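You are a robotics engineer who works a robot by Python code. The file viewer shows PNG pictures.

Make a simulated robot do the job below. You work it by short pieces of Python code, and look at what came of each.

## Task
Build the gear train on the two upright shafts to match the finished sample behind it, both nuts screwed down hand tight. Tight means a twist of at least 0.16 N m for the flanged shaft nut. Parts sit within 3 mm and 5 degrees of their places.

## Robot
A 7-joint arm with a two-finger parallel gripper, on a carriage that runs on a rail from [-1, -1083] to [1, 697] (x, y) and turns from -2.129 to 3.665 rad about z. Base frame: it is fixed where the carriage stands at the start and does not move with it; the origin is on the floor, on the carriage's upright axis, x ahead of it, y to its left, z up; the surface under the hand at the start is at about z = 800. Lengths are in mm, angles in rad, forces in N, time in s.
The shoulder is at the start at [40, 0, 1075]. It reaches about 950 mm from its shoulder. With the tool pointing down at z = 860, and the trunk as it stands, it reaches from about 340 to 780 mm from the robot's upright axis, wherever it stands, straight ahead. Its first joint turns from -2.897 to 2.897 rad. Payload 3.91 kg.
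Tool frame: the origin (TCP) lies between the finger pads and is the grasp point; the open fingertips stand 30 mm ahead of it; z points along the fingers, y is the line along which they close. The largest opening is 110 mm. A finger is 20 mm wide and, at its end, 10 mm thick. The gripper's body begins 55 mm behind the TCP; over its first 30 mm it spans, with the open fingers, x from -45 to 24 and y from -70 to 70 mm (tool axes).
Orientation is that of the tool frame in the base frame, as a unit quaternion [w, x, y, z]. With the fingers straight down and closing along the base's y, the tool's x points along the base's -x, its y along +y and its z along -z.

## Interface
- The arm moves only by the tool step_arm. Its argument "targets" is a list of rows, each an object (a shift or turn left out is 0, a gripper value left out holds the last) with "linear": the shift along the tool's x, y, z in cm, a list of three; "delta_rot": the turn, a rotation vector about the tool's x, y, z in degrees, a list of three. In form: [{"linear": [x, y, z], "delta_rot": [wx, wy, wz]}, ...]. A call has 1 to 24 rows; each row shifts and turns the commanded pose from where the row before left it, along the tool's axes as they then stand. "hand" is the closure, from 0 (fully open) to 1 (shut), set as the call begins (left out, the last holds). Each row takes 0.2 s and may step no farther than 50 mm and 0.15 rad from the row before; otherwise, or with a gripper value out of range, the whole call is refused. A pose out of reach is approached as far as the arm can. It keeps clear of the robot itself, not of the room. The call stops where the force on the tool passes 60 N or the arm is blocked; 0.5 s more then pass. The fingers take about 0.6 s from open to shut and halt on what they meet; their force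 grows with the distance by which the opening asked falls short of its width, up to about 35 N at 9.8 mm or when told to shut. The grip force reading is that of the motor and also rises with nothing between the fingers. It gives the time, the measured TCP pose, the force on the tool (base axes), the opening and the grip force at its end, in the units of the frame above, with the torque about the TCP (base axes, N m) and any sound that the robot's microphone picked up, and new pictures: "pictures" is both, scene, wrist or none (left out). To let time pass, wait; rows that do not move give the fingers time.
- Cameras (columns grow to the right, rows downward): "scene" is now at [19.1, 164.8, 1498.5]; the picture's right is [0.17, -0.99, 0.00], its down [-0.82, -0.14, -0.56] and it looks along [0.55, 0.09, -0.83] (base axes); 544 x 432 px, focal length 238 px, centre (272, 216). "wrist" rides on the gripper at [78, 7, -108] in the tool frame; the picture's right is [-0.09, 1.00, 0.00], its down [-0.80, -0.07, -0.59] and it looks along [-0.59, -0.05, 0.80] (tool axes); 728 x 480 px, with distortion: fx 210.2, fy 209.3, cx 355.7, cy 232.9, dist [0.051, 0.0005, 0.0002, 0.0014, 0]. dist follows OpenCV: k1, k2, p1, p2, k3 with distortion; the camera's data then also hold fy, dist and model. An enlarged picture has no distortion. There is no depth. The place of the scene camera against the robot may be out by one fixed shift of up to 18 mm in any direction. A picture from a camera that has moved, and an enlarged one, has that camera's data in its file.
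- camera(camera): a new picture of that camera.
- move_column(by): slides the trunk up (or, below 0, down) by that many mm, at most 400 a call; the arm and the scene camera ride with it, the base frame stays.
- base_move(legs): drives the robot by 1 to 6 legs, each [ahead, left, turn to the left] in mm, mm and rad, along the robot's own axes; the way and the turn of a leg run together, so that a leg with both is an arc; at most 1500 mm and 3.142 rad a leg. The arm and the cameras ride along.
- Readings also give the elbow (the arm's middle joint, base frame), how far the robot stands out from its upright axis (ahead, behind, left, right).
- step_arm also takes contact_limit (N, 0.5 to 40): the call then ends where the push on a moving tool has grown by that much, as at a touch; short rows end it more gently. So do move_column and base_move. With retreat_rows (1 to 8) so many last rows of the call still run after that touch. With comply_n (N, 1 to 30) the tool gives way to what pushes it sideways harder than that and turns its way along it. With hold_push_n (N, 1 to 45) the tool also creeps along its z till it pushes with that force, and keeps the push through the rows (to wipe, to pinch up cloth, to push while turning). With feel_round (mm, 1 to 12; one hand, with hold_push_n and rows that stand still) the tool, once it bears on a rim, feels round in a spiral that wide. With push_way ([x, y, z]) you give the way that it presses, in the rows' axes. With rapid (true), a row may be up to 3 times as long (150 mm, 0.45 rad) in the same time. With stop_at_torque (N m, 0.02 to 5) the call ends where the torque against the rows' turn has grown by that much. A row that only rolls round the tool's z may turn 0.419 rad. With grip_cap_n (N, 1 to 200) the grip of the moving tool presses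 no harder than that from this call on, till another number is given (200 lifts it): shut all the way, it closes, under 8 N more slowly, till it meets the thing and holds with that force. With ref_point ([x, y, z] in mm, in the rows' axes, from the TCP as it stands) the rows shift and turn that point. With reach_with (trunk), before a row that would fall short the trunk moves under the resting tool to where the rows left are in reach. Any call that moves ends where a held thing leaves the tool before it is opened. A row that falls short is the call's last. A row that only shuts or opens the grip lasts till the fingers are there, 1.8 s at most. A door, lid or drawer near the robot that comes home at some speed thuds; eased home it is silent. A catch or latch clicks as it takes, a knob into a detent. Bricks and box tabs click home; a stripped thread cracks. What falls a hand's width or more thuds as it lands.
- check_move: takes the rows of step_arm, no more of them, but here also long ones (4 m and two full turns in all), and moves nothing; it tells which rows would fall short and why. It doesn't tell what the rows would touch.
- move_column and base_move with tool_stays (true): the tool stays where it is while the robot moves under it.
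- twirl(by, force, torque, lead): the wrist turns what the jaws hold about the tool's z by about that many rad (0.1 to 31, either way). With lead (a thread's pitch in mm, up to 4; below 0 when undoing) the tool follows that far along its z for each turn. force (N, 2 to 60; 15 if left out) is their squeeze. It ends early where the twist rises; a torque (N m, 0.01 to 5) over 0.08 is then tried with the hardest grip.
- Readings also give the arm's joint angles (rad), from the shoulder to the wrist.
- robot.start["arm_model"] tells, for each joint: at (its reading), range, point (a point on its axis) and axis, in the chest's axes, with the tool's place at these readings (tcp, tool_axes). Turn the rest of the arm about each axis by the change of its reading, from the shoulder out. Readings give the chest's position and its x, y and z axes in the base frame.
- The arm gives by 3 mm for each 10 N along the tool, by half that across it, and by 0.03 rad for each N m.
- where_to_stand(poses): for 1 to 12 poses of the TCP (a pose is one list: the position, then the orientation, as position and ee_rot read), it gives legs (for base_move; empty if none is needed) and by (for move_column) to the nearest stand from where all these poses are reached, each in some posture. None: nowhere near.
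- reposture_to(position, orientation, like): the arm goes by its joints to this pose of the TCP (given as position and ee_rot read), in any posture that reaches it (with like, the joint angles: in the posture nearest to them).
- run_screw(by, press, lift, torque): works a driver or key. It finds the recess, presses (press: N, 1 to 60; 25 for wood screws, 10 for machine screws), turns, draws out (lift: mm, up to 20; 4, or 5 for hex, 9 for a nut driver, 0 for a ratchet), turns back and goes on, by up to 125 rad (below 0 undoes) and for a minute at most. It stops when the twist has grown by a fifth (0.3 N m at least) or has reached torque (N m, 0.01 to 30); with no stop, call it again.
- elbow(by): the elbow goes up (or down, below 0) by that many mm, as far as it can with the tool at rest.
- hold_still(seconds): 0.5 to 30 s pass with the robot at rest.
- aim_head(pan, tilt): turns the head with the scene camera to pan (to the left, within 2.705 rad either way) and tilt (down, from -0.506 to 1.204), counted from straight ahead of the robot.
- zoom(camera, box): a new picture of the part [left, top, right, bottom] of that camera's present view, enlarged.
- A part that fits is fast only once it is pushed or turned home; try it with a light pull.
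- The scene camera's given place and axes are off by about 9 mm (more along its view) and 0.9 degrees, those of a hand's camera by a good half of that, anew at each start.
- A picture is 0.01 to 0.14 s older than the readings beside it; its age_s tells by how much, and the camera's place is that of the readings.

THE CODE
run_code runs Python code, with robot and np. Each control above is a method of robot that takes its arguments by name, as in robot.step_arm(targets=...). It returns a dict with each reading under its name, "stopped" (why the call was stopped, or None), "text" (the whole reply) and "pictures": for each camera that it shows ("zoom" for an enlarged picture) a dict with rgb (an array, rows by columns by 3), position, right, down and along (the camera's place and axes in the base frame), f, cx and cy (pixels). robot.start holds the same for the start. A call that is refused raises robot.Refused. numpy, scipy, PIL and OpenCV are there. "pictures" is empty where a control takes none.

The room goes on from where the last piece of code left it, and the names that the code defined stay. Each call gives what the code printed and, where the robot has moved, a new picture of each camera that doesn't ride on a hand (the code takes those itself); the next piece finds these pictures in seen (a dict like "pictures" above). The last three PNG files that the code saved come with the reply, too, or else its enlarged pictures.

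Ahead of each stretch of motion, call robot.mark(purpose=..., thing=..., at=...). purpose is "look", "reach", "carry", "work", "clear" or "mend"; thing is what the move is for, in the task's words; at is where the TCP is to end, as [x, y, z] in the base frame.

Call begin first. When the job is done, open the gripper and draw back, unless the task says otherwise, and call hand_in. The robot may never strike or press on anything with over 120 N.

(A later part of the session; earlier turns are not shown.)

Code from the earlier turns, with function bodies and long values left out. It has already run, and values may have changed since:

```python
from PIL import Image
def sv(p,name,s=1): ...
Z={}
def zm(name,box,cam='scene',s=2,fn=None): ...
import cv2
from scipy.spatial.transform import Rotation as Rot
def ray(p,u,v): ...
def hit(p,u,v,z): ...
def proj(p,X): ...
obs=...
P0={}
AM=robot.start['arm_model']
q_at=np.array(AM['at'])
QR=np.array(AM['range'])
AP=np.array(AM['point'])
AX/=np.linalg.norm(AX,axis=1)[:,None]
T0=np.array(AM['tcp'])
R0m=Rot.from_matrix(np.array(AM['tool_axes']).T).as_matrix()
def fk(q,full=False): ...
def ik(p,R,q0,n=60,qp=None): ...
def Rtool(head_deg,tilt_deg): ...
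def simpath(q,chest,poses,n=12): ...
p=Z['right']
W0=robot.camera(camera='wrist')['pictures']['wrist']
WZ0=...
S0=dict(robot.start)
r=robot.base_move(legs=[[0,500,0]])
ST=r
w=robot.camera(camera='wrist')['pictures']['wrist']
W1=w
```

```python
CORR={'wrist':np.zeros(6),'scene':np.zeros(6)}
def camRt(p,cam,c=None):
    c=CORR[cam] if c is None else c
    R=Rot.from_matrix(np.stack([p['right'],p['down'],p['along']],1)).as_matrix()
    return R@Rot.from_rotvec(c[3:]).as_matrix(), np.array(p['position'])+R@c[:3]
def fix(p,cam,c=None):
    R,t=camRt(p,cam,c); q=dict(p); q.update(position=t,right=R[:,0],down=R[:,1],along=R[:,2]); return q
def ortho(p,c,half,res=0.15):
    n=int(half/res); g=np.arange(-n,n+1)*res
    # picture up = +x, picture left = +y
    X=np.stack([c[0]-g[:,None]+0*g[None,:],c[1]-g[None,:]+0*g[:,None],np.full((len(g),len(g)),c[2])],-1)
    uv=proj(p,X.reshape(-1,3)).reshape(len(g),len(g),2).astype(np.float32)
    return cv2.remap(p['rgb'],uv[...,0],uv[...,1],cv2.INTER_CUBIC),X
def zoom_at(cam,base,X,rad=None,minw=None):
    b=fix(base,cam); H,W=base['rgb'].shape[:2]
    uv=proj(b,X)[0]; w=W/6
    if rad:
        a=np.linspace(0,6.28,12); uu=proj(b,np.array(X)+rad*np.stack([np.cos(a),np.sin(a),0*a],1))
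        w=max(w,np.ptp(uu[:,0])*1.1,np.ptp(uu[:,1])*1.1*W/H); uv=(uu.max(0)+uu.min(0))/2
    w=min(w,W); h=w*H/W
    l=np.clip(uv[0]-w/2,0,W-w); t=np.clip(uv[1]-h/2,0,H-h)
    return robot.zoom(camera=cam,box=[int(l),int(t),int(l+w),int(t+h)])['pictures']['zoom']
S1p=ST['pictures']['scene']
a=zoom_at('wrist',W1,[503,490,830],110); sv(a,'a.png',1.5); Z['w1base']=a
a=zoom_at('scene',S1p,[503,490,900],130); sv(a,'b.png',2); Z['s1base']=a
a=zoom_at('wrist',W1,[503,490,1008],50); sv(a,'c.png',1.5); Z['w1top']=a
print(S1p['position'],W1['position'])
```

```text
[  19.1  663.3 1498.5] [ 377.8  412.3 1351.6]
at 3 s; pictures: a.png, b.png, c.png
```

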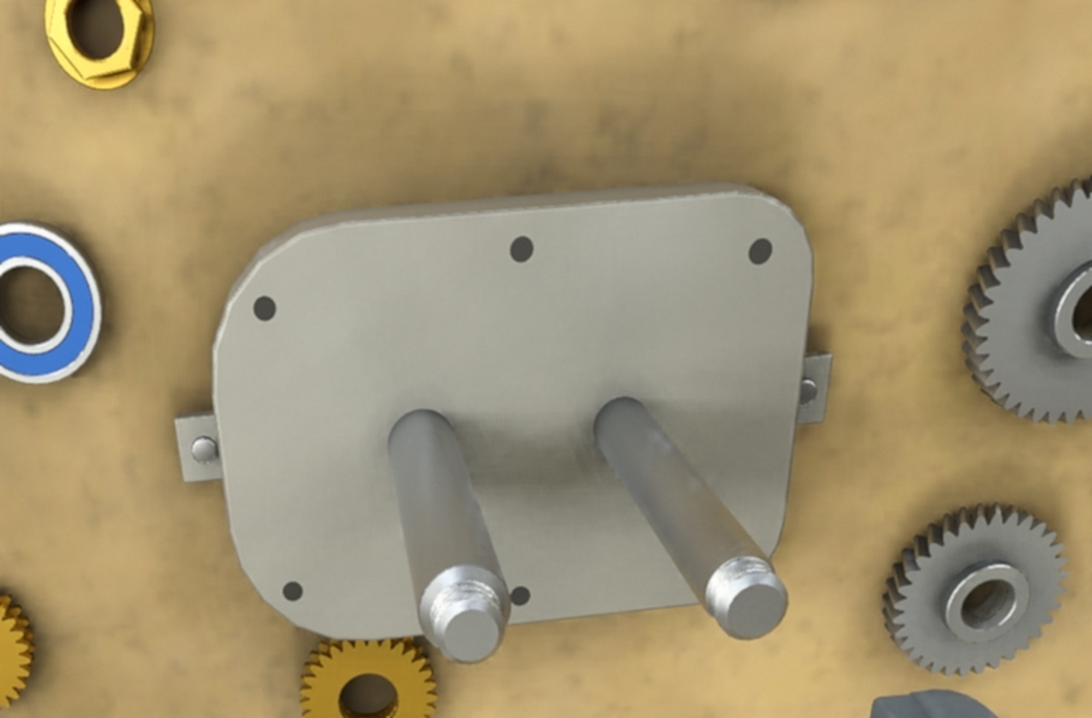

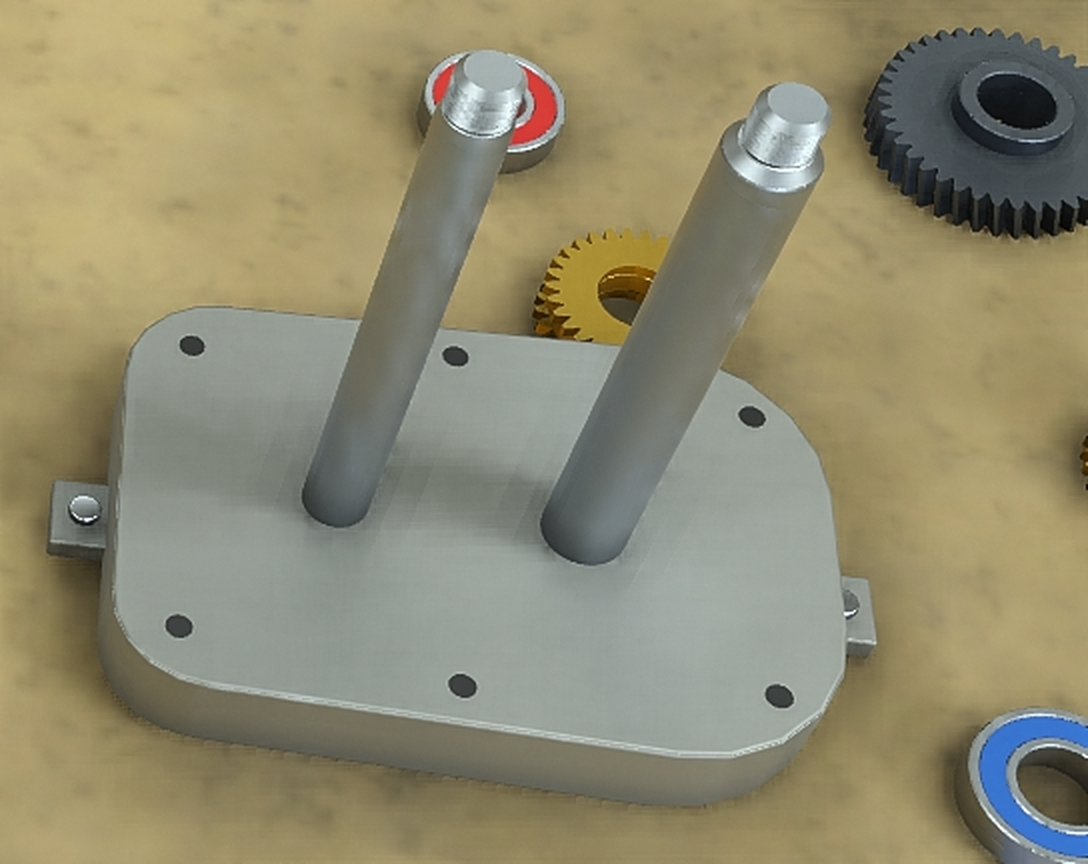

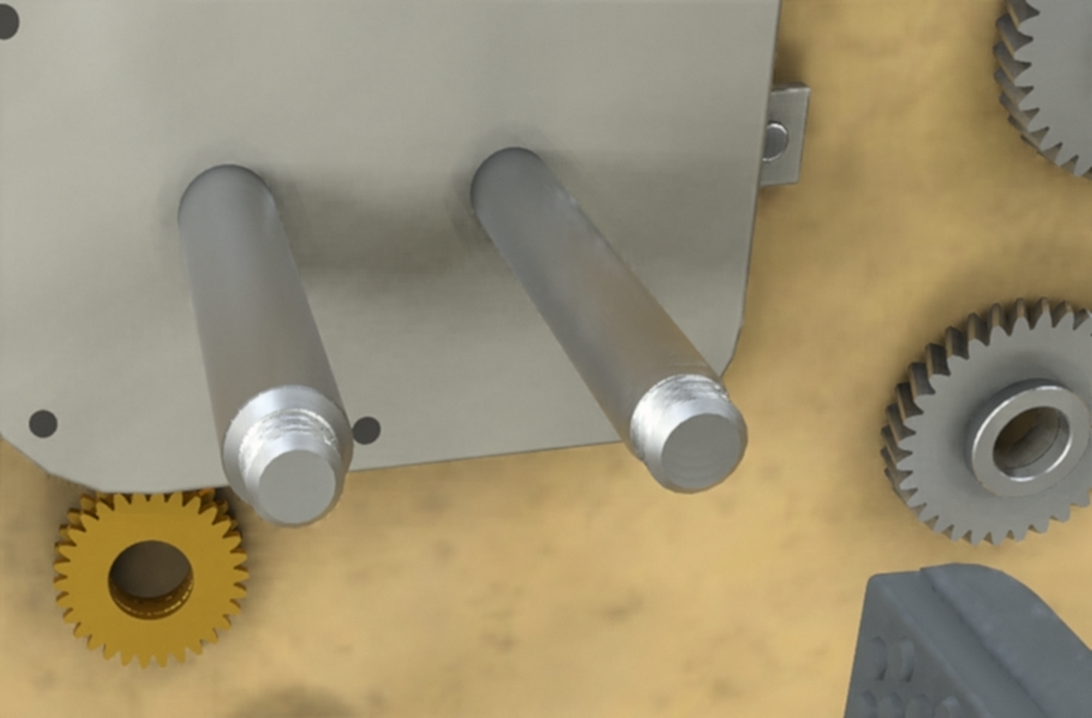

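```python
from scipy import ndimage as ndi
from scipy.optimize import least_squares
OBS=[]  # (view, cam, pic-pose, name, xy normalised, sigma rad)
def addobs(view,cam,p,name,uv,sig=0.5):
    pose={k:np.array(p[k]) for k in ('position','right','down','along')}
    OBS.append((view,cam,pose,name,np.array([(uv[0]-p['cx'])/p['f'],(uv[1]-p['cy'])/p['f']]),sig/p['f']))
def dot(p,u,v,r=14):
    g=p['rgb'].astype(float).mean(2); u0,v0=int(round(u)),int(round(v))
    if u0<r or v0<r or u0+r>=g.shape[1] or v0+r>=g.shape[0]: return None
    s=g[v0-r:v0+r+1,u0-r:u0+r+1]; lo=np.percentile(s,2); hi=np.median(s[[0,-1]].ravel().tolist()+s[:,[0,-1]].ravel().tolist())
    if hi-lo<30: return None
    lab,n=ndi.label(s<(lo+hi)/2)
    if n==0: return None
    cs=np.array(ndi.center_of_mass(lab>0,lab,range(1,n+1))); i=np.argmin(np.hypot(*(cs-r).T))
    m=ndi.binary_dilation(lab==i+1,iterations=2)
    if m[[0,-1]].any() or m[:,[0,-1]].any(): return None
    w=np.clip((hi-s)/(hi-lo)-0.15,0,0.7)*m; c=ndi.center_of_mass(w)
    return np.array([u0-r+c[1],v0-r+c[0]])
def circfit(pts):
    A=np.c_[2*pts,np.ones(len(pts))]; s=np.linalg.lstsq(A,(pts**2).sum(1),rcond=None)[0]
    return s[:2],np.sqrt(s[2]+s[:2]@s[:2])
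def ring(p,c,col,half=45):
    im,X=ortho(p,c,half); im=im.astype(float)
    m=(im[...,2]-im[...,0]>50) if col=='b' else (im[...,0]-np.maximum(im[...,1],im[...,2])>85)
    lab,n=ndi.label(m)
    if n==0: return None
    m=lab==1+np.argmax(ndi.sum(m,lab,range(1,n+1))); f=ndi.binary_fill_holes(m)
    if f.sum()<1.25*m.sum(): return None
    e=f&~ndi.binary_erosion(f); co,ro=circfit(X[e][:,:2]); h=f&~m; e2=h&~ndi.binary_erosion(h); ci,ri=circfit(X[e2][:,:2])
    return np.r_[(co+ci)/2,c[2]],ro,ri,np.std(np.linalg.norm(X[e][:,:2]-co,axis=1))
seeds={('w1','wrist','w1base',1.5):dict(dNR=(264,308),dNM=(521,249),dNL=(760,251),dFR=(293,591)),
('s1','scene','s1base',2):dict(dFL=(192,345),dFM=(455,356),dFR=(751,416),dNL=(179,626),dNM=(462,686),dNR=(779,696)),
('s0','scene','base',2):dict(dNL=(192,515),dNM=(373,555),dNR=(591,562),dFR=(653,376)),
('w0','wrist','wr2',1.5):dict(dNR=(519,360),dNM=(752,311),dNL=(939,313),dFR=(405,596),dFM=(580,600),dFL=(764,568))}
for (vw,cam,zn,s),d in seeds.items():
    for k,(u,v) in d.items():
        c=dot(Z[zn],u/s,v/s,12)
        if c is not None: addobs(vw,cam,Z[zn],k,c,0.4)
        else: print('miss',vw,k)
for vw,cam,zn,s,d in [('w1','wrist','w1top',1.5,dict(tR=(297,485),tL=(699,450))),('s1','scene','s1base',2,dict(tL=(492,70),tR=(797,103))),('s0','scene','base',2,dict(tL=(201,104),tR=(399,126)))]:
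    for k,(u,v) in d.items(): addobs(vw,cam,Z[zn],k,((u+.5)/s-.5,(v+.5)/s-.5),1.0)
def addring(vw,cam,p,k,c):
    q=fix(p,cam); r=ring(q,c,'b' if k[0]=='B' else 'r')
    if r is None or r[3]>0.35: print('no ring',vw,k,r); return
    print(vw,k,r[0],np.round(r[1:],2)); addobs(vw,cam,p,k,proj(q,r[0])[0],0.5)
for k in ['B1','B2','r1']: addring('w1','wrist',zoom_at('wrist',W1,P0[k],40),k,P0[k])
for k in ['B1','r2']: addring('s1','scene',zoom_at('scene',S1p,P0[k],40),k,P0[k])
for k,zn in [('B1','base'),('B2','right'),('r1','base'),('r2','left')]: addring('s0','scene',Z[zn],k,P0[k])
addring('w0','wrist',Z['wr2'],'B1',P0['B1']); addring('w0','wrist',WZ0[1],'B2',P0['B2'])
PT={k:P0[k].copy() for k in ['B1','B2','r1','r2']}
PT.update(tR=np.array([503,453,1008.]),tL=np.array([503,524,1008.]))
for k,(u,v) in seeds[('s1','scene','s1base',2)].items(): PT[k]=hit(Z['s1base'],u/2,v/2,830)
NUIS={}
def BA(verbose=True):
    names=sorted({o[3] for o in OBS}); views=sorted({o[0] for o in OBS})
    x0=np.r_[CORR['wrist'],CORR['scene'],np.concatenate([PT[k] for k in names]),np.concatenate([NUIS.get(v,np.zeros(6)) for v in views])]
    Rg=np.array([Rot.from_matrix(np.stack([o[2]['right'],o[2]['down'],o[2]['along']],1)).as_matrix() for o in OBS]); tg=np.array([o[2]['position'] for o in OBS])
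    ci=np.array([0 if o[1]=='wrist' else 1 for o in OBS]); ni=np.array([names.index(o[3]) for o in OBS]); vi=np.array([views.index(o[0]) for o in OBS])
    xy=np.array([o[4] for o in OBS]); sg=np.array([o[5] for o in OBS])
    groups=[[i for i,k in enumerate(names) if k[0]==g] for g in 'dBr']
    def res(x):
        C=x[:12].reshape(2,6); P=x[12:12+3*len(names)].reshape(-1,3); N=x[12+3*len(names):].reshape(-1,6)
        c=C[ci]+N[vi]
        R=Rg@Rot.from_rotvec(c[:,3:]).as_matrix(); t=tg+np.einsum('nij,nj->ni',Rg,c[:,:3])
        Xc=np.einsum('nji,nj->ni',R,P[ni]-t)
        r=[((Xc[:,:2]/Xc[:,2:]-xy)/sg[:,None]).ravel(),C[0]/np.array([3,3,4,.006,.006,.006]),C[1]/np.array([9,9,11,.011,.011,.011]),(N/np.array([.4,.4,.4,.0007,.0007,.0007])).ravel()]
        for g in groups:
            if len(g)>1: r.append((P[g,2]-P[g,2].mean())/0.05)
        return np.concatenate(r)
    s=least_squares(res,x0,x_scale='jac',loss='soft_l1',f_scale=2); x=s.x
    cov=np.linalg.pinv(s.jac.T@s.jac); sd=np.sqrt(np.diag(cov))
    CORR['wrist']=x[:6]; CORR['scene']=x[6:12]
    for i,k in enumerate(names): PT[k]=x[12+3*i:15+3*i]
    for i,v in enumerate(views): NUIS[v]=x[12+3*len(names)+6*i:][:6]
    r=s.fun[:2*len(OBS)].reshape(-1,2)
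    print('rms',np.sqrt((r**2).mean()).round(2),'bad',[(o[0],o[3],e.round(1)) for o,e in zip(OBS,r) if np.abs(e).max()>3])
    if verbose:
        print('wrist',x[:3],x[3:6]*1000,'+-',sd[:3],sd[3:6]*1000); print('scene',x[6:9],x[9:12]*1000)
        for i,k in enumerate(names): print(k,PT[k],'+-',sd[12+3*i:15+3*i])
BA()
```

```text
w1 B1 [458.7  303.63 812.  ] [23.48 15.95  0.06]
no ring w1 B2 (array([525.2 , -13.44, 812.  ]), np.float64(22.73830602479764), np.float64(16.09508831471055), np.float64(1.116810794384565))
w1 r1 [707.44 460.53 812.  ] [20.69 13.49  0.1 ]
s1 B1 [461.03 323.12 812.  ] [22.88 15.24  0.09]
s1 r2 [705.93 763.65 812.  ] [19.56 13.18  0.22]
s0 B1 [452.05 318.16 812.  ] [22.89 14.96  0.13]
s0 B2 [519.96  12.3  812.  ] [22.98 14.96  0.14]
s0 r1 [687.76 470.68 812.  ] [19.31 13.3   0.27]
s0 r2 [696.03 753.33 812.  ] [19.34 13.17  0.3 ]
w0 B1 [456.98 315.09 812.  ] [23.52 15.87  0.1 ]
w0 B2 [522.95  -2.65 812.  ] [23.48 15.94  0.08]
rms 0.17 bad []
wrist [ 1.01 -0.1   1.58] [-3.55 -1.53  2.7 ] +- [2.94 2.85 3.98] [2.1  1.24 1.32]
scene [  8.5    1.37 -17.18] [12.71  5.75 13.54]
B1 [459.29 306.8  822.89] +- [3.49 3.02 3.73]
B2 [522.93  -3.94 822.89] +- [3.5  3.01 3.73]
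dFL [566.42 559.23 841.74] +- [3.52 3.07 3.73]
dFM [574.43 479.32 841.74] +- [3.51 3.05 3.73]
dFR [564.4  391.34 841.74] +- [3.5  3.04 3.73]
dNL [462.43 559.21 841.74] +- [3.5  3.05 3.73]
dNM [454.46 479.3  841.74] +- [3.48 3.03 3.73]
dNR [464.48 391.32 841.74] +- [3.48 3.02 3.73]
r1 [703.66 459.46 822.97] +- [3.67 3.08 4.02]
r2 [717.94 748.38 822.97] +- [3.76 3.17 4.02]
tL [ 514.59  515.34 1020.59] +- [3.42 3.03 3.78]
tR [ 514.46  443.57 1020.78] +- [3.42 3.01 3.79]
at 3 s; pictures: 027_zoom.png, 028_zoom.png, 029_zoom.png
```

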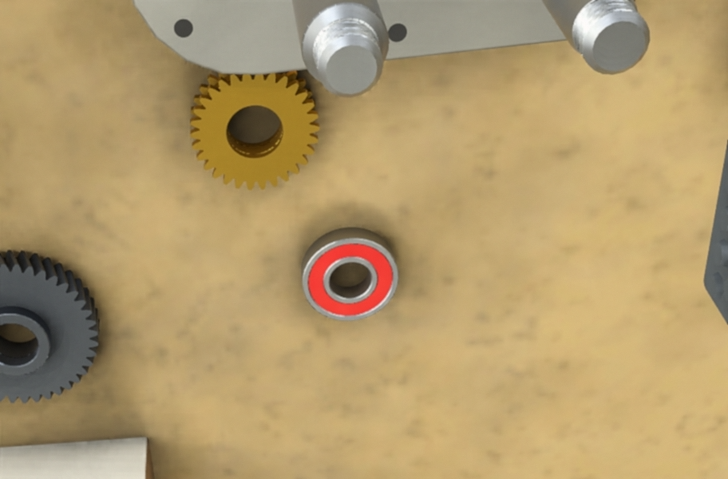

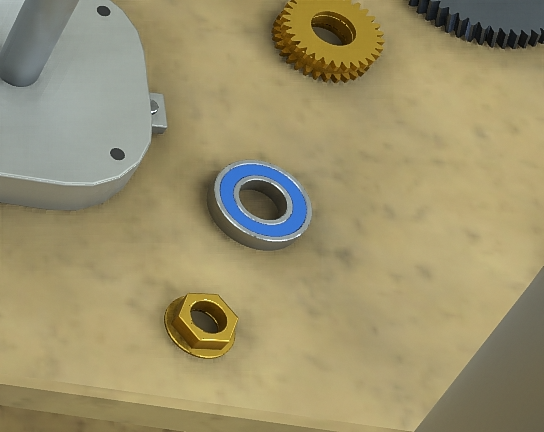

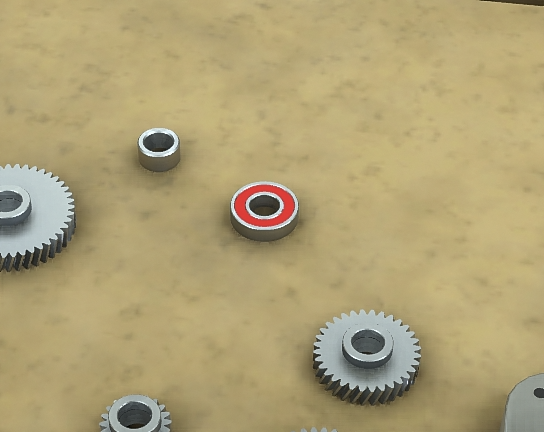

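```python
def quatR(q): return Rot.from_quat([q[1],q[2],q[3],q[0]]).as_matrix()
def meas(r=None):
    r=r or ST; return np.array(r['position'],float),quatR(r['ee_rot'])
def hv(hd): a=np.radians(hd); return np.array([np.cos(a),np.sin(a),0.])
UP=np.array([0,0,1.])
TAB=809.; PLATE=842.
# world model: name -> [x,y,r,z0,z1]
DIA=dict(R3=81.5,Ra=105,R5=61,R4=70,Rb=96,H1=58,H2=58,B1=52,B2=52,r1=47,r2=47,L5=88,L4=80,L3=66,L2=56,L1=44,S1=30,S2=30,N1=37,N2=37)
HT={k:{'R':21,'L':21,'H':17,'S':17,'B':13,'r':13,'N':18}[k[0]] for k in DIA}
POS={}
for k,(zn,c,z,l,r) in obs.items():
    if k in DIA: POS[k]=np.r_[hit(fix(Z[zn],'scene'),c[0]/2-.25,c[1]/2-.25,TAB+HT[k])[:2],TAB]
print({k:v[:2].round(0).tolist() for k,v in POS.items()})
def boxpts(lo,hi,st=8):
    g=[np.linspace(a,b,max(2,int(np.ceil((b-a)/st))+1)) for a,b in zip(lo,hi)]
    P=np.stack(np.meshgrid(*g),-1).reshape(-1,3); m=np.zeros(len(P),bool)
    for i in range(3): m|=np.isclose(P[:,i],lo[i])|np.isclose(P[:,i],hi[i])
    return P[m]
Rcam=np.array([[-0.089,0.996,0],[-0.8004,-0.0719,-0.5951],[-0.5928,-0.0523,0.8036]]).T
def handpts(g):
    f=np.vstack([boxpts([-10,g/2,0],[10,g/2+10,30],5),boxpts([-10,g/2,-55],[10,g/2+17,0],6)])
    a=np.linspace(0,6.283,30); cyl=np.array([[55*np.cos(t),55*np.sin(t),z] for t in a for z in range(-260,-99,12)])
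    return dict(fing=np.vstack([f,f*[1,-1,1]]),body=np.vstack([boxpts([-45,-70,-85],[24,70,-55]),boxpts([-50,-65,-110],[30,65,-85])]),wrist=cyl,cam=boxpts([-22,-22,-55],[22,22,3])@Rcam.T+[78,7,-108])
def obstacles(skip=()):
    O={k:('c',POS[k][0],POS[k][1],DIA[k]/2,POS[k][2],POS[k][2]+HT[k]) for k in POS if k not in skip}
    O['shR']=('c',PT['tR'][0],PT['tR'][1],12.5,PLATE,PT['tR'][2]); O['shL']=('c',PT['tL'][0],PT['tL'][1],10,PLATE,PT['tL'][2])
    O['plate']=('b',[444,368,TAB],[585,574,PLATE]); O['table']=('b',[290,-90,700],[1500,1100,TAB])
    O['box']=('b',[790,65,TAB],[1050,360,990]); O['sample']=('b',[815,80,TAB],[1050,350,1450])
    O['lugs']=('b',[502,350,TAB],[527,592,TAB+20])
    return {k:v for k,v in O.items() if k not in skip}
def sdist(P,o):
    if o[0]=='c': d=np.stack([np.hypot(P[:,0]-o[1],P[:,1]-o[2])-o[3],np.maximum(o[4]-P[:,2],P[:,2]-o[5])],1)
    else: d=np.maximum(np.array(o[1])-P,P-np.array(o[2]))
    return (np.linalg.norm(np.maximum(d,0),axis=1)+np.minimum(d.max(1),0)).min()
def clear(poses,g,skip=(),held=None,arm=True,lim=15,q=None):
    H=handpts(g); O=obstacles(skip); best={}
    if held is not None: H['held']=held
    q=np.array(ST['joint angles'] if q is None else q); ch=np.array(ST['chest position']); worst=0
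    for p,R in poses:
        W={k:(v@R.T+p,0) for k,v in H.items()}
        if arm:
            q,e=ik(p-ch,R,q,n=12); worst=max(worst,e); _,_,pts,_=fk(q,True); pts=pts+ch
            W['fore']=(np.linspace(pts[3],pts[5],20),62); W['upper']=(np.linspace(pts[1],pts[3],12),70)
        for hk,(P,rr) in W.items():
            for ok,o in O.items():
                d=sdist(P,o)-rr
                if d<best.get((hk,ok),lim+(25 if rr else 0)): best[(hk,ok)]=round(float(d),1)
    print('clear:',best,'| q',q,'ikerr',round(worst,3)); return q
def path(start,wps,vmax=45,wmax=0.135,blend=40,acc=14,vend=None):
    """start,wps: [x,y,z,head,tilt]; rounded corners, eased ends; gives the states of the rows"""
    k=np.radians(1)*vmax/wmax; S=np.array([1,1,1,k,k]); P=np.array([start]+list(wps),float)*S
    def L(d): return np.maximum(np.linalg.norm(d[...,:3],axis=-1),np.linalg.norm(d[...,3:],axis=-1))
    bl=np.broadcast_to(blend,(max(len(P)-2,0),))
    pts=[P[0]]
    for i in range(1,len(P)-1):
        a,b=P[i-1]-P[i],P[i+1]-P[i]; la,lb=L(a),L(b)
        A=P[i]+a*min(bl[i-1]/la,0.5); B=P[i]+b*min(bl[i-1]/lb,0.5)
        pts+=list(np.linspace(pts[-1],A,30)[1:]); t=np.linspace(0,1,30)[1:,None]
        pts+=list((1-t)**2*A+2*t*(1-t)*P[i]+t*t*B)
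    pts+=list(np.linspace(pts[-1],P[-1],30)[1:]); pts=np.array(pts)
    s=np.r_[0,np.cumsum(L(np.diff(pts,axis=0)))]; T=s[-1]
    for n in range(1,200):
        i=np.arange(n); v=np.minimum(vmax,np.minimum(acc*(i+0.8),(vend or acc)*(n-i-0.4)))
        if v.sum()>=T: break
    si=np.cumsum(v)*T/v.sum()
    return np.stack([np.interp(si,s,pts[:,j]) for j in range(5)],1)/S
def poses_of(states): return [(s[:3].copy(),Rtool(s[3],s[4])) for s in states]
def rows_of(p,R,poses):
    rows=[]
    for p2,R2 in poses:
        rows.append(dict(linear=(R.T@(p2-p)/10).round(5).tolist(),delta_rot=np.degrees(Rot.from_matrix(R.T@R2).as_rotvec()).round(4).tolist())); p,R=p2,R2
    return rows
CUR=np.array([455.7,405.0,1243.6,180,0.])   # commanded state
def brief(r):
    p,R=meas(r); e=Rot.from_matrix(R@Rtool(*CUR[3:]).T).as_rotvec()
    print('t',r['t'],'stop',r['stopped'],'| pos',p,'err',p-CUR[:3],'rot mrad',(e*1000).round(0),'| F',r['wrist_force'],'T',r['wrist_torque'],'gap',r['finger_gap'],'grip',r['grasp_force'],'| q',r['joint angles'],'elbow',r['elbow'],'chest',r['chest position'],{k:r[k] for k in r if 'sound' in k or 'hear' in k})
def run(states,**kw):
    global CUR,ST
    states=np.array(states); n=len(states); m=int(np.ceil(n/24)); 
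    for ch in np.array_split(states,m):
        rows=rows_of(CUR[:3],Rtool(*CUR[3:]),poses_of(ch))
        r=robot.step_arm(targets=rows,**kw); ST=r; CUR=ch[-1].copy(); kw.pop('hand',None)
        if r['stopped']:
            brief(r); print(r['text']); CUR[:3]=r['position']; return r
    brief(r); return r
def chk(states):
    ps=poses_of(states); idx=np.unique(np.linspace(0,len(ps)-1,min(24,len(ps))).round().astype(int))
    print(robot.check_move(targets=rows_of(CUR[:3],Rtool(*CUR[3:]),[ps[i] for i in idx]))['text'])
def gap2hand(g): return float(np.clip(1-g/110,0,1))
s=path(CUR,[[465,330,1085,95,45]]); print(len(s)); clear(poses_of(s),110); 
s2=path(s[-1],[[459,292,880,90,50],[459,292,838,90,50]]); clear(poses_of(np.vstack([s,s2])),66); chk(np.vstack([s,s2]))
```

```text
{'R3': [723.0, 292.0], 'Ra': [653.0, 147.0], 'R5': [627.0, 34.0], 'R4': [430.0, 108.0], 'Rb': [410.0, -13.0], 'H1': [586.0, 252.0], 'B1': [459.0, 307.0], 'B2': [523.0, -4.0], 'H2': [621.0, 418.0], 'r1': [704.0, 459.0], 'r2': [718.0, 749.0], 'L5': [688.0, 922.0], 'L4': [495.0, 686.0], 'L3': [600.0, 667.0], 'L2': [430.0, 933.0], 'L1': [522.0, 802.0], 'S1': [558.0, 1023.0], 'S2': [765.0, 830.0], 'N1': [373.0, 567.0], 'N2': [380.0, 345.0]}
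16
clear: {} | q [-0.02  0.68 -0.93  1.64  0.89  1.86  0.39] ikerr 0.0
clear: {('fing', 'B1'): 6.9, ('fing', 'table'): 2.1} | q [ 0.22  1.14 -0.72  1.62  1.13  1.66  0.12] ikerr 0.0
every row is in reach
at 3 s; pictures: scene
```

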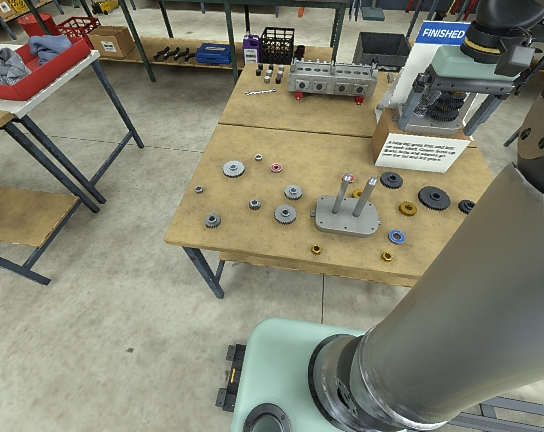

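```python
WZ1={k:zoom_at('wrist',W1,POS[k]+[0,0,HT[k]],DIA[k]/2+12) for k in POS}
SZ1={k:zoom_at('scene',S1p,POS[k]+[0,0,HT[k]],DIA[k]/2+12) for k in POS if k not in ('Rb','R4','B2','R5')}
robot.mark(purpose='reach',thing='blue bearing for the right shaft',at=[459,292,838])
r=run(s,hand=gap2hand(68))
print(r['text'])
def wpic(fn=None,s=1.5):
    w=robot.camera(camera='wrist')['pictures']['wrist']
    if fn: sv(w,fn,s)
    return w
W=wpic('a.png')
def inview(W,X,m=15):
    b=fix(W,'wrist')
    if (np.array(X)-b['position'])@b['along']<20: return False
    u,v=proj(b,X)[0]; return m<u<728-m and m<v<290
def calib_view(vw,W,dots=True,rings=()):
    for k in [k for k in PT if k[0]=='d' and dots]:
        if not inview(W,PT[k]): continue
        p=zoom_at('wrist',W,PT[k]); q=fix(p,'wrist'); uv=proj(q,PT[k])[0]
        rr=int(np.abs(proj(q,PT[k]+np.array([[9,0,0],[0,9,0]]))-uv).max())+6
        c=dot(p,*uv,rr)
        if c is not None:
            c=dot(p,*c,rr)
        if c is not None: addobs(vw,'wrist',p,k,c,0.6); print(k,hit(q,*c,PT[k][2])-PT[k])
    for k in rings:
        if inview(W,PT[k]): addring(vw,'wrist',zoom_at('wrist',W,PT[k],35),k,PT[k])
calib_view('w2',W,rings=['B1','r1'])
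Z['w2top']=zoom_at('wrist',W,(PT['tR']+PT['tL'])/2,50); sv(Z['w2top'],'b.png',1.5)
```

```text
t 6.4 stop None | pos [ 464.5  329.7 1086.3] err [-0.5 -0.3  1.3] rot mrad [-4.  1. -1.] | F [0.0, 0.5, 0.3] T [-0.01, 0.0, 0.01] gap 67.6 grip 0.0 | q [0.023, 0.646, -0.859, 1.641, 0.859, 1.822, 0.419] elbow [287.8, 464.9, 1365.5] chest [-0.7, 498.3, 1074.3] {}
t: 6.4
position: [464.5, 329.7, 1086.3]
ee_rot: [-0.281, 0.625, 0.681, 0.257]
wrist_force: [0.0, 0.5, 0.3]
wrist_torque: [-0.01, 0.0, 0.01]
finger_gap: 67.6
grasp_force: 0.0
joint angles: [0.023, 0.646, -0.859, 1.641, 0.859, 1.822, 0.419]
elbow: [287.8, 464.9, 1365.5]
joints allow a turn about the tool's z of: [2.618, -3.665]
trunk travel left (down, up): [-520.0, 70.0]
robot x, y, heading: [1.0, 496.7, 0.001]
stands out: [533.0, 209.0, 408.0, 1792.0]
chest position: [-0.7, 498.3, 1074.3]
chest axes: [[1.0, 0.0, 0.0001], [0.0, 1.0, -0.0001], [-0.0001, 0.0001, 1.0]]
head pan, tilt: [0.169, 0.983]
w2 B1 [469.01 298.18 822.89] [22.9  15.61  0.06]
w2 r1 [714.34 449.43 822.97] [20.27 13.29  0.07]
at 6 s; pictures: scene, a.png, b.png
```

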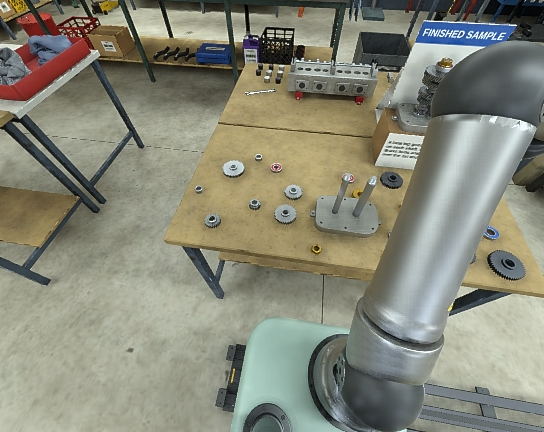

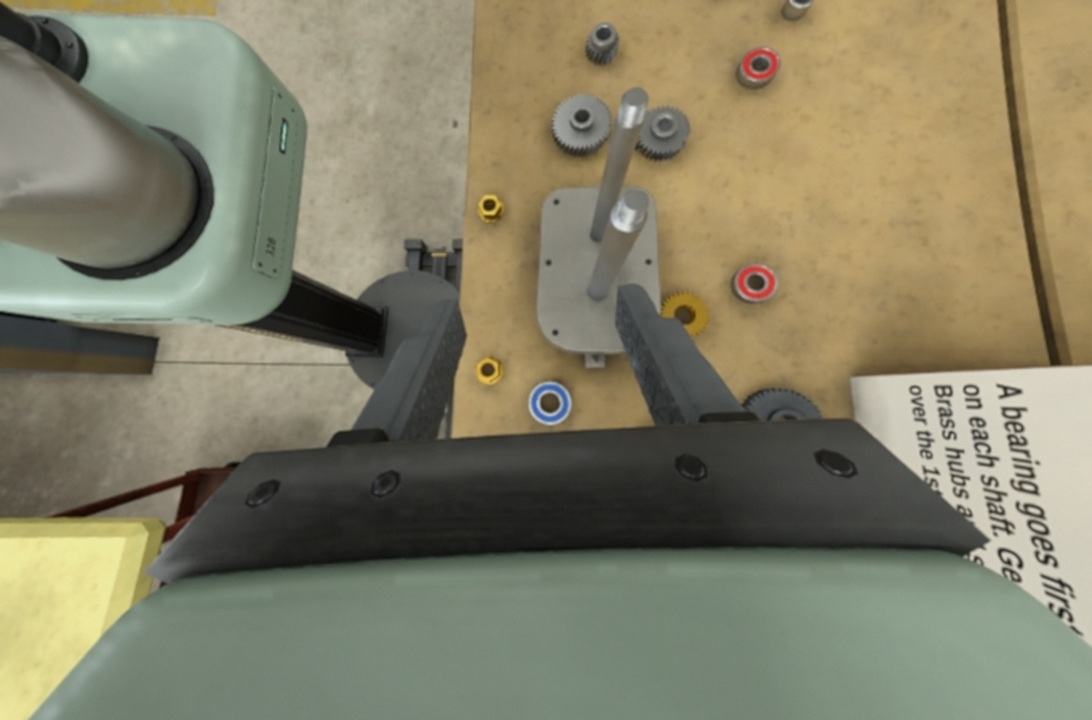

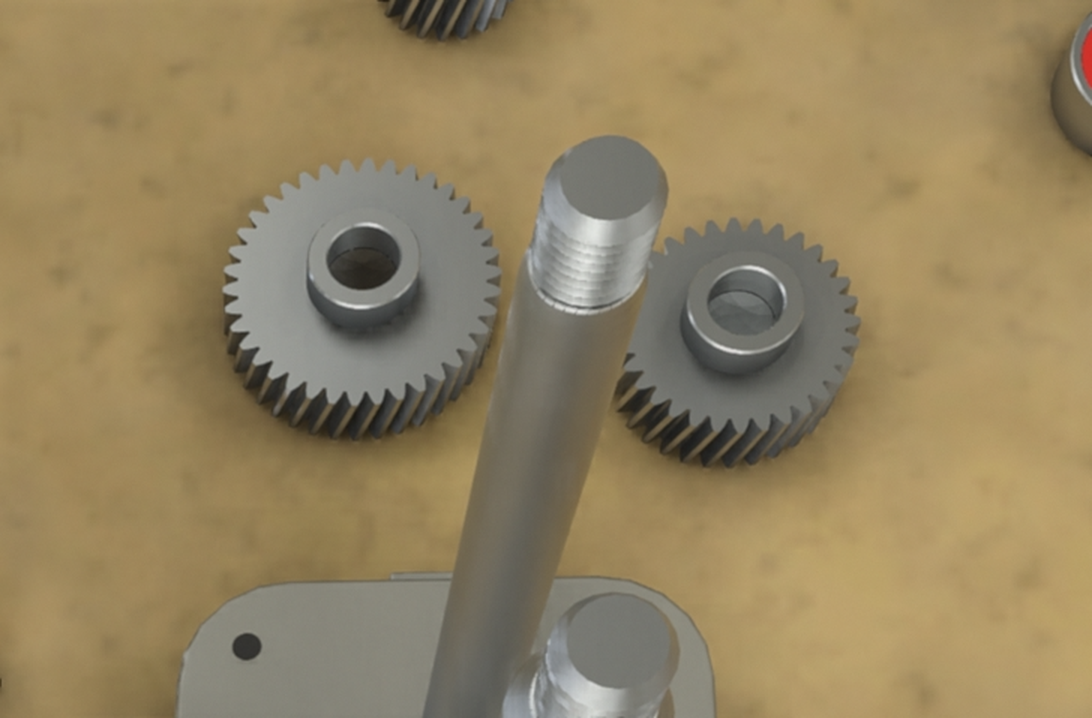

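```python
for k,(u,v) in dict(tL=(609,178),tR=(619,640)).items(): addobs('w2','wrist',Z['w2top'],k,((u+.5)/1.5-.5,(v+.5)/1.5-.5),1.0)
BA(False)
calib_view('w2',W,rings=['r2'])
BA()
Image.new('RGB',(8,8)).save('a.png')
```

```text
rms 0.33 bad []
dFM [ 0.47 -0.53  0.  ]
dNL [ 0.82 -0.16  0.  ]
dNM [ 0.5  -0.08  0.  ]
dNR [ 0.16 -0.    0.  ]
w2 r2 [723.49 741.47 815.52] [20.33 13.35  0.08]
rms 0.32 bad []
wrist [-5.44 -0.52  7.15] [-3.47 -3.57  2.  ] +- [2.12 1.36 4.38] [1.22 0.97 1.22]
scene [ 14.75   3.23 -11.95] [12.62  7.62 14.33]
B1 [461.58 299.17 817.65] +- [1.82 1.96 4.32]
B2 [525.17 -11.58 817.65] +- [1.9  1.98 4.32]
dFL [569.19 551.52 836.16] +- [1.84 2.01 4.31]
dFM [577.1  471.52 836.16] +- [1.82 1.98 4.31]
dFR [567.01 383.6  836.17] +- [1.82 1.97 4.31]
dNL [465.23 551.67 836.15] +- [1.82 2.   4.31]
dNM [457.13 471.76 836.16] +- [1.81 1.98 4.31]
dNR [467.01 383.74 836.17] +- [1.81 1.97 4.31]
r1 [706.97 451.55 816.62] +- [1.89 1.99 4.35]
r2 [721.85 740.72 816.62] +- [1.97 2.13 4.35]
tL [ 517.44  508.02 1014.9 ] +- [1.84 1.99 4.31]
tR [ 517.37  436.19 1015.1 ] +- [1.83 1.97 4.32]
at 6 s; pictures: a.png
```

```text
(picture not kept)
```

```python
zm('fL',[255,170,377,250],cam='wrist',fn='a.png',s=1.5)
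zm('fR',[365,170,487,250],cam='wrist',fn='b.png',s=1.5)
p0,Rt=meas()
def draw(p,pts,fn,s=1.5,col=(255,0,0)):
    im=cv2.resize(p['rgb'],None,fx=s,fy=s,interpolation=cv2.INTER_CUBIC)
    for u,v in proj(p,pts): cv2.circle(im,(int(round(((u+.5)*s-.5)*16)),int(round(((v+.5)*s-.5)*16))),24,col,-1,cv2.LINE_AA,4)
    if fn: Image.fromarray(im).save(fn)
    return im
g=67.6
for nm,sg,fn in [('fL',-1,'a.png'),('fR',1,'b.png')]:
    pts=np.array([[x,sg*(g/2+y),z] for x in(-10,10) for y in (0,10) for z in (30,20,10,0)])
    draw(fix(Z[nm],'wrist'),pts@Rt.T+p0,fn)
```

```text
at 6 s; pictures: a.png, b.png
```

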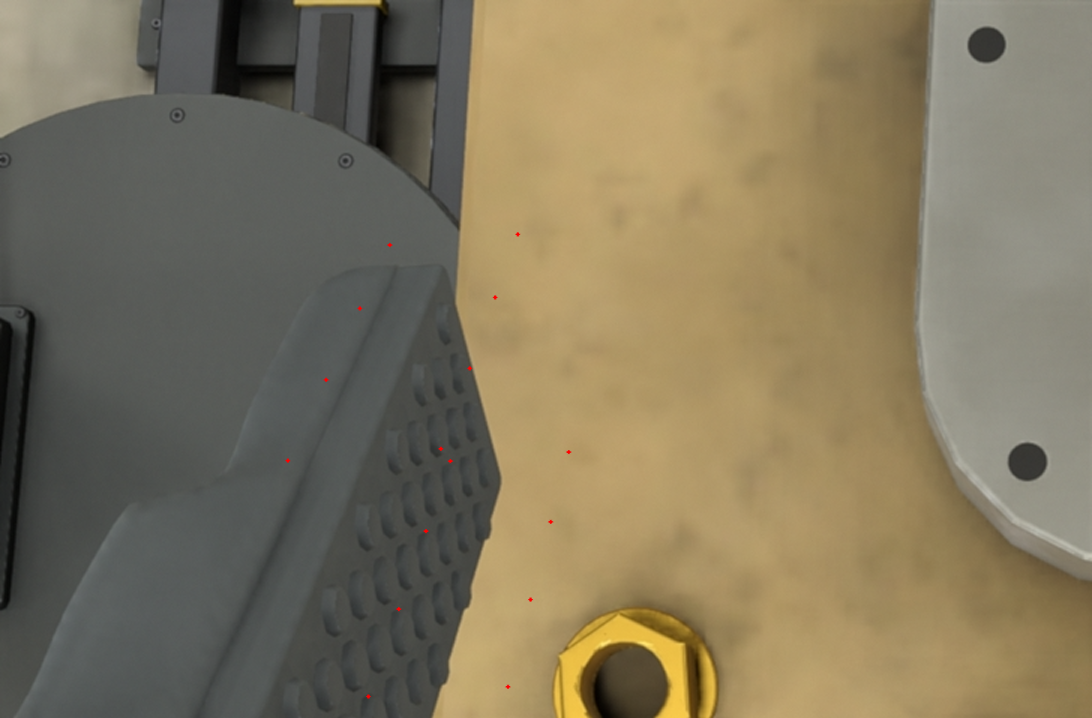

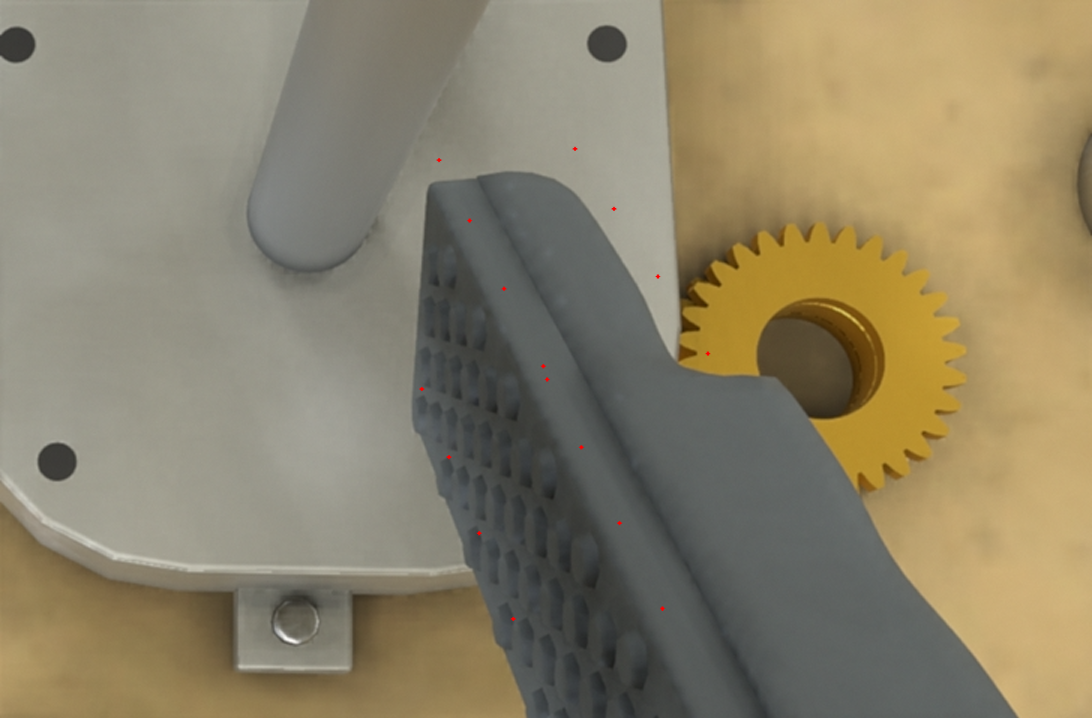

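```python
def camtool():
    # nominal camera pose in the tool frame, averaged over the readings so far
    return CT
L=[]
for w,r in [(W0,S0),(W,ST)]:
    p0,Rt=meas(r); R,t=camRt(w,'wrist',np.zeros(6)); L.append((Rt.T@R,Rt.T@(t-p0))); print(L[-1][0].round(4).tolist(),L[-1][1])
CT=(Rot.from_matrix([l[0] for l in L]).mean().as_matrix(),np.array([78,7,-108.]))
def toolray(p,u,v,s=1.5):
    d=np.array([((u+.5)/s-.5-p['cx'])/p['f'],((v+.5)/s-.5-p['cy'])/p['f'],1])
    c=CORR['wrist']; return CT[1]+CT[0]@c[:3], CT[0]@Rot.from_rotvec(c[3:]).as_matrix()@d
o,d1=toolray(Z['w1top'],868,576); o,d2=toolray(Z['fR'],429,183); o,d3=toolray(Z['fL'],443,264)
A=np.stack([d1,-d2],1); s_=np.linalg.lstsq(A,np.array([0,(109.9-67.6)/2,0]),rcond=None)[0]
print('o',o,s_,o+s_[0]*d1,o+s_[1]*d2)
for d in (d2,d3,toolray(Z['fL'],502,485)[1],toolray(Z['fR'],412,428)[1]): print(o+d*(30-o[2])/d[2])
```

```text
[[-0.089, -0.8016, -0.5912], [0.996, -0.0719, -0.0524], [-0.0006, -0.5935, 0.8048]] [  78.68    7.1  -108.96]
[[-0.0877, -0.8011, -0.5921], [0.9961, -0.0703, -0.0524], [0.0003, -0.5945, 0.8041]] [  76.44    7.34 -107.16]
o [  74.67    1.24 -101.93] [134.02 135.21] [12.88 52.54 22.93] [12.87 31.39 22.92]
[ 9.37 33.09 30.  ]
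[  9.26 -40.65  30.  ]
[-11.65 -40.58  30.  ]
[-12.66  33.14  30.  ]
at 6 s; pictures: none, as the robot has not moved
```

```python
FOBS=[]
def addf(p,u,v,sx,sy,g,s=1.5,sig=1.5):
    FOBS.append((np.array([((u+.5)/s-.5-p['cx'])/p['f'],((v+.5)/s-.5-p['cy'])/p['f']]),sx,sy,g,sig/p['f']))
addf(Z['w1top'],868,576,1,1,109.9); addf(Z['fR'],429,183,1,1,67.6); addf(Z['fL'],443,264,1,-1,67.6); addf(Z['fL'],502,485,-1,-1,67.6,sig=3); addf(Z['fR'],412,428,-1,1,67.6,sig=6)
FP=np.array([10,0,30.]); PRI={}
def BA(verbose=True):
    global FP
    names=sorted({o[3] for o in OBS}); views=sorted({o[0] for o in OBS})
    x0=np.r_[CORR['wrist'],CORR['scene'],np.concatenate([PT[k] for k in names]),np.concatenate([NUIS.get(v,np.zeros(6)) for v in views]),FP]
    Rg=Rot.from_matrix(np.array([np.stack([o[2]['right'],o[2]['down'],o[2]['along']],1) for o in OBS])).as_matrix(); tg=np.array([o[2]['position'] for o in OBS])
    ci=np.array([0 if o[1]=='wrist' else 1 for o in OBS]); ni=np.array([names.index(o[3]) for o in OBS]); vi=np.array([views.index(o[0]) for o in OBS])
    xy=np.array([o[4] for o in OBS]); sg=np.array([o[5] for o in OBS])
    groups=[[i for i,k in enumerate(names) if k[0]==g] for g in 'dBr']
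    def res(x):
        C=x[:12].reshape(2,6); P=x[12:12+3*len(names)].reshape(-1,3); N=x[12+3*len(names):-3].reshape(-1,6); f=x[-3:]
        c=C[ci]+N[vi]
        R=Rg@Rot.from_rotvec(c[:,3:]).as_matrix(); t=tg+np.einsum('nij,nj->ni',Rg,c[:,:3])
        Xc=np.einsum('nji,nj->ni',R,P[ni]-t)
        r=[((Xc[:,:2]/Xc[:,2:]-xy)/sg[:,None]).ravel(),C[0]/np.array([4,4,7,.006,.006,.006]),C[1]/np.array([10,10,12,.011,.011,.011]),(N/np.array([.6,.6,.6,.001,.001,.001])).ravel()]
        for g in groups:
            if len(g)>1: r.append((P[g,2]-P[g,2].mean())/0.05)
        Rc=CT[0]@Rot.from_rotvec(C[0,3:]).as_matrix(); tc=CT[1]+CT[0]@C[0,:3]
        for m,sx,sy,g,s in FOBS:
            X=Rc.T@(np.array([sx*f[0],sy*(g/2+f[1]),f[2]])-tc); r.append((X[:2]/X[2]-m)/s)
        r.append((f-[10,0,30])/np.array([.7,1,1.5]))
        for (k,j),(val,s) in PRI.items(): r.append([(P[names.index(k),j]-val)/s])
        return np.concatenate(r)
    s=least_squares(res,x0,x_scale='jac',loss='soft_l1',f_scale=2); x=s.x
    cov=np.linalg.pinv(s.jac.T@s.jac); sd=np.sqrt(np.diag(cov))
    CORR['wrist']=x[:6]; CORR['scene']=x[6:12]; FP=x[-3:]
    for i,k in enumerate(names): PT[k]=x[12+3*i:15+3*i]
    for i,v in enumerate(views): NUIS[v]=x[12+3*len(names)+6*i:][:6]
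    r=s.fun[:2*len(OBS)].reshape(-1,2)
    print('rms',np.sqrt((r**2).mean()).round(2),'cost',round(s.cost,1),'bad',[(o[0],o[3],e.round(1)) for o,e in zip(OBS,r) if np.abs(e).max()>3],'FP',FP)
    print('wrist',x[:3],x[3:6]*1000,'+-',sd[:3],sd[3:6]*1000); print('scene',x[6:9],x[9:12]*1000)
    for i,k in enumerate(names):
        if verbose or k in('tL','tR','dNM'): print(k,PT[k],'+-',sd[12+3*i:15+3*i])
BA()
```

```text
rms 0.25 cost 12.2 bad [] FP [ 9.98  0.92 30.07]
wrist [-1.71 -2.8  14.95] [-3.27 -3.46  2.25] +- [0.19 0.63 1.17] [1.32 1.11 1.3 ]
scene [11.89  4.3  -3.7 ] [12.55  7.44 14.53]
B1 [464.69 302.79 810.05] +- [0.65 0.61 1.51]
B2 [528.2   -8.02 810.05] +- [0.88 0.62 1.51]
dFL [572.33 555.11 828.64] +- [0.74 0.85 1.46]
dFM [580.21 475.12 828.64] +- [0.7  0.74 1.46]
dFR [570.1  387.2  828.64] +- [0.69 0.66 1.46]
dNL [468.36 555.28 828.64] +- [0.66 0.82 1.46]
dNM [460.25 475.37 828.64] +- [0.63 0.72 1.46]
dNR [470.12 387.36 828.65] +- [0.63 0.64 1.46]
r1 [709.93 455.1  809.33] +- [0.98 0.78 1.66]
r2 [724.78 744.22 809.33] +- [1.14 1.25 1.66]
tL [ 520.54  511.53 1007.43] +- [0.63 0.71 1.31]
tR [ 520.47  439.73 1007.6 ] +- [0.6  0.64 1.31]
at 6 s; pictures: none, as the robot has not moved
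```

```python
def fixv(p,cam,vw): return fix(p,cam,CORR[cam]+NUIS.get(vw,np.zeros(6)))
# table height by matching the table's texture between views
def ncc_z(pa,pb,c,zs,half=14):
    out=[]
    for z in zs:
        a=ortho(pa,[c[0],c[1],z],half,0.4)[0].astype(float).mean(2); b=ortho(pb,[c[0],c[1],z],half,0.4)[0].astype(float).mean(2)
        a=ndi.gaussian_filter(a,2)-ndi.gaussian_filter(a,12); b=ndi.gaussian_filter(b,2)-ndi.gaussian_filter(b,12)
        out.append((a*b).sum()/np.sqrt((a*a).sum()*(b*b).sum()))
    return zs[np.argmax(out)],round(max(out),2)
zs=np.arange(788,810,0.25)
for c in [(410,300),(415,400),(520,300),(410,460),(410,500)]:
    print(c,ncc_z(fixv(Z['base'],'scene','s0'),fixv(Z['wr2'],'wrist','w0'),c,zs),ncc_z(fixv(Z['w1base'],'wrist','w1'),fixv(Z['wr2'],'wrist','w0'),c,zs))
def circ(c,r,z,n=60):
    a=np.linspace(0,2*np.pi,n,endpoint=False); return np.stack([c[0]+r*np.cos(a),c[1]+r*np.sin(a),np.full(n,z)],1)
def crop_draw(p,pts,s=4,pad=10):
    uv=proj(p,pts); l,t=np.maximum(uv.min(0)-pad,0).astype(int); r,b=(uv.max(0)+pad).astype(int)
    q=dict(p); q['rgb']=np.ascontiguousarray(p['rgb'][t:b,l:r]); q['cx']=p['cx']-l; q['cy']=p['cy']-t
    return draw(q,pts,None,s,(0,255,0))
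def tile(ims,fn,cols=3):
    h=max(i.shape[0] for i in ims); w=max(i.shape[1] for i in ims); rows=(len(ims)+cols-1)//cols
    T=np.zeros((rows*h,min(cols,len(ims))*w,3),np.uint8)
    for n,i in enumerate(ims): T[n//cols*h:n//cols*h+i.shape[0],n%cols*w:n%cols*w+i.shape[1]]=i
    Image.fromarray(T).save(fn)
ims=[]
for k,r in [('B1',26),('r2',23.5)]:
    c=PT[k]; ims.append(crop_draw(fixv(SZ1[k],'scene','s1'),np.vstack([circ(c,r,c[2],30),circ(c,r,798,30)]),5))
tile(ims,'a.png')
```

```text
(410, 300) (np.float64(798.0), np.float64(0.9)) (np.float64(809.75), np.float64(0.17))
(415, 400) (np.float64(798.75), np.float64(0.92)) (np.float64(798.5), np.float64(0.96))
(520, 300) (np.float64(798.75), np.float64(0.87)) (np.float64(798.75), np.float64(0.87))
(410, 460) (np.float64(798.5), np.float64(0.92)) (np.float64(798.5), np.float64(0.96))
(410, 500) (np.float64(798.25), np.float64(0.92)) (np.float64(798.0), np.float64(0.82))
at 6 s; pictures: a.png
```

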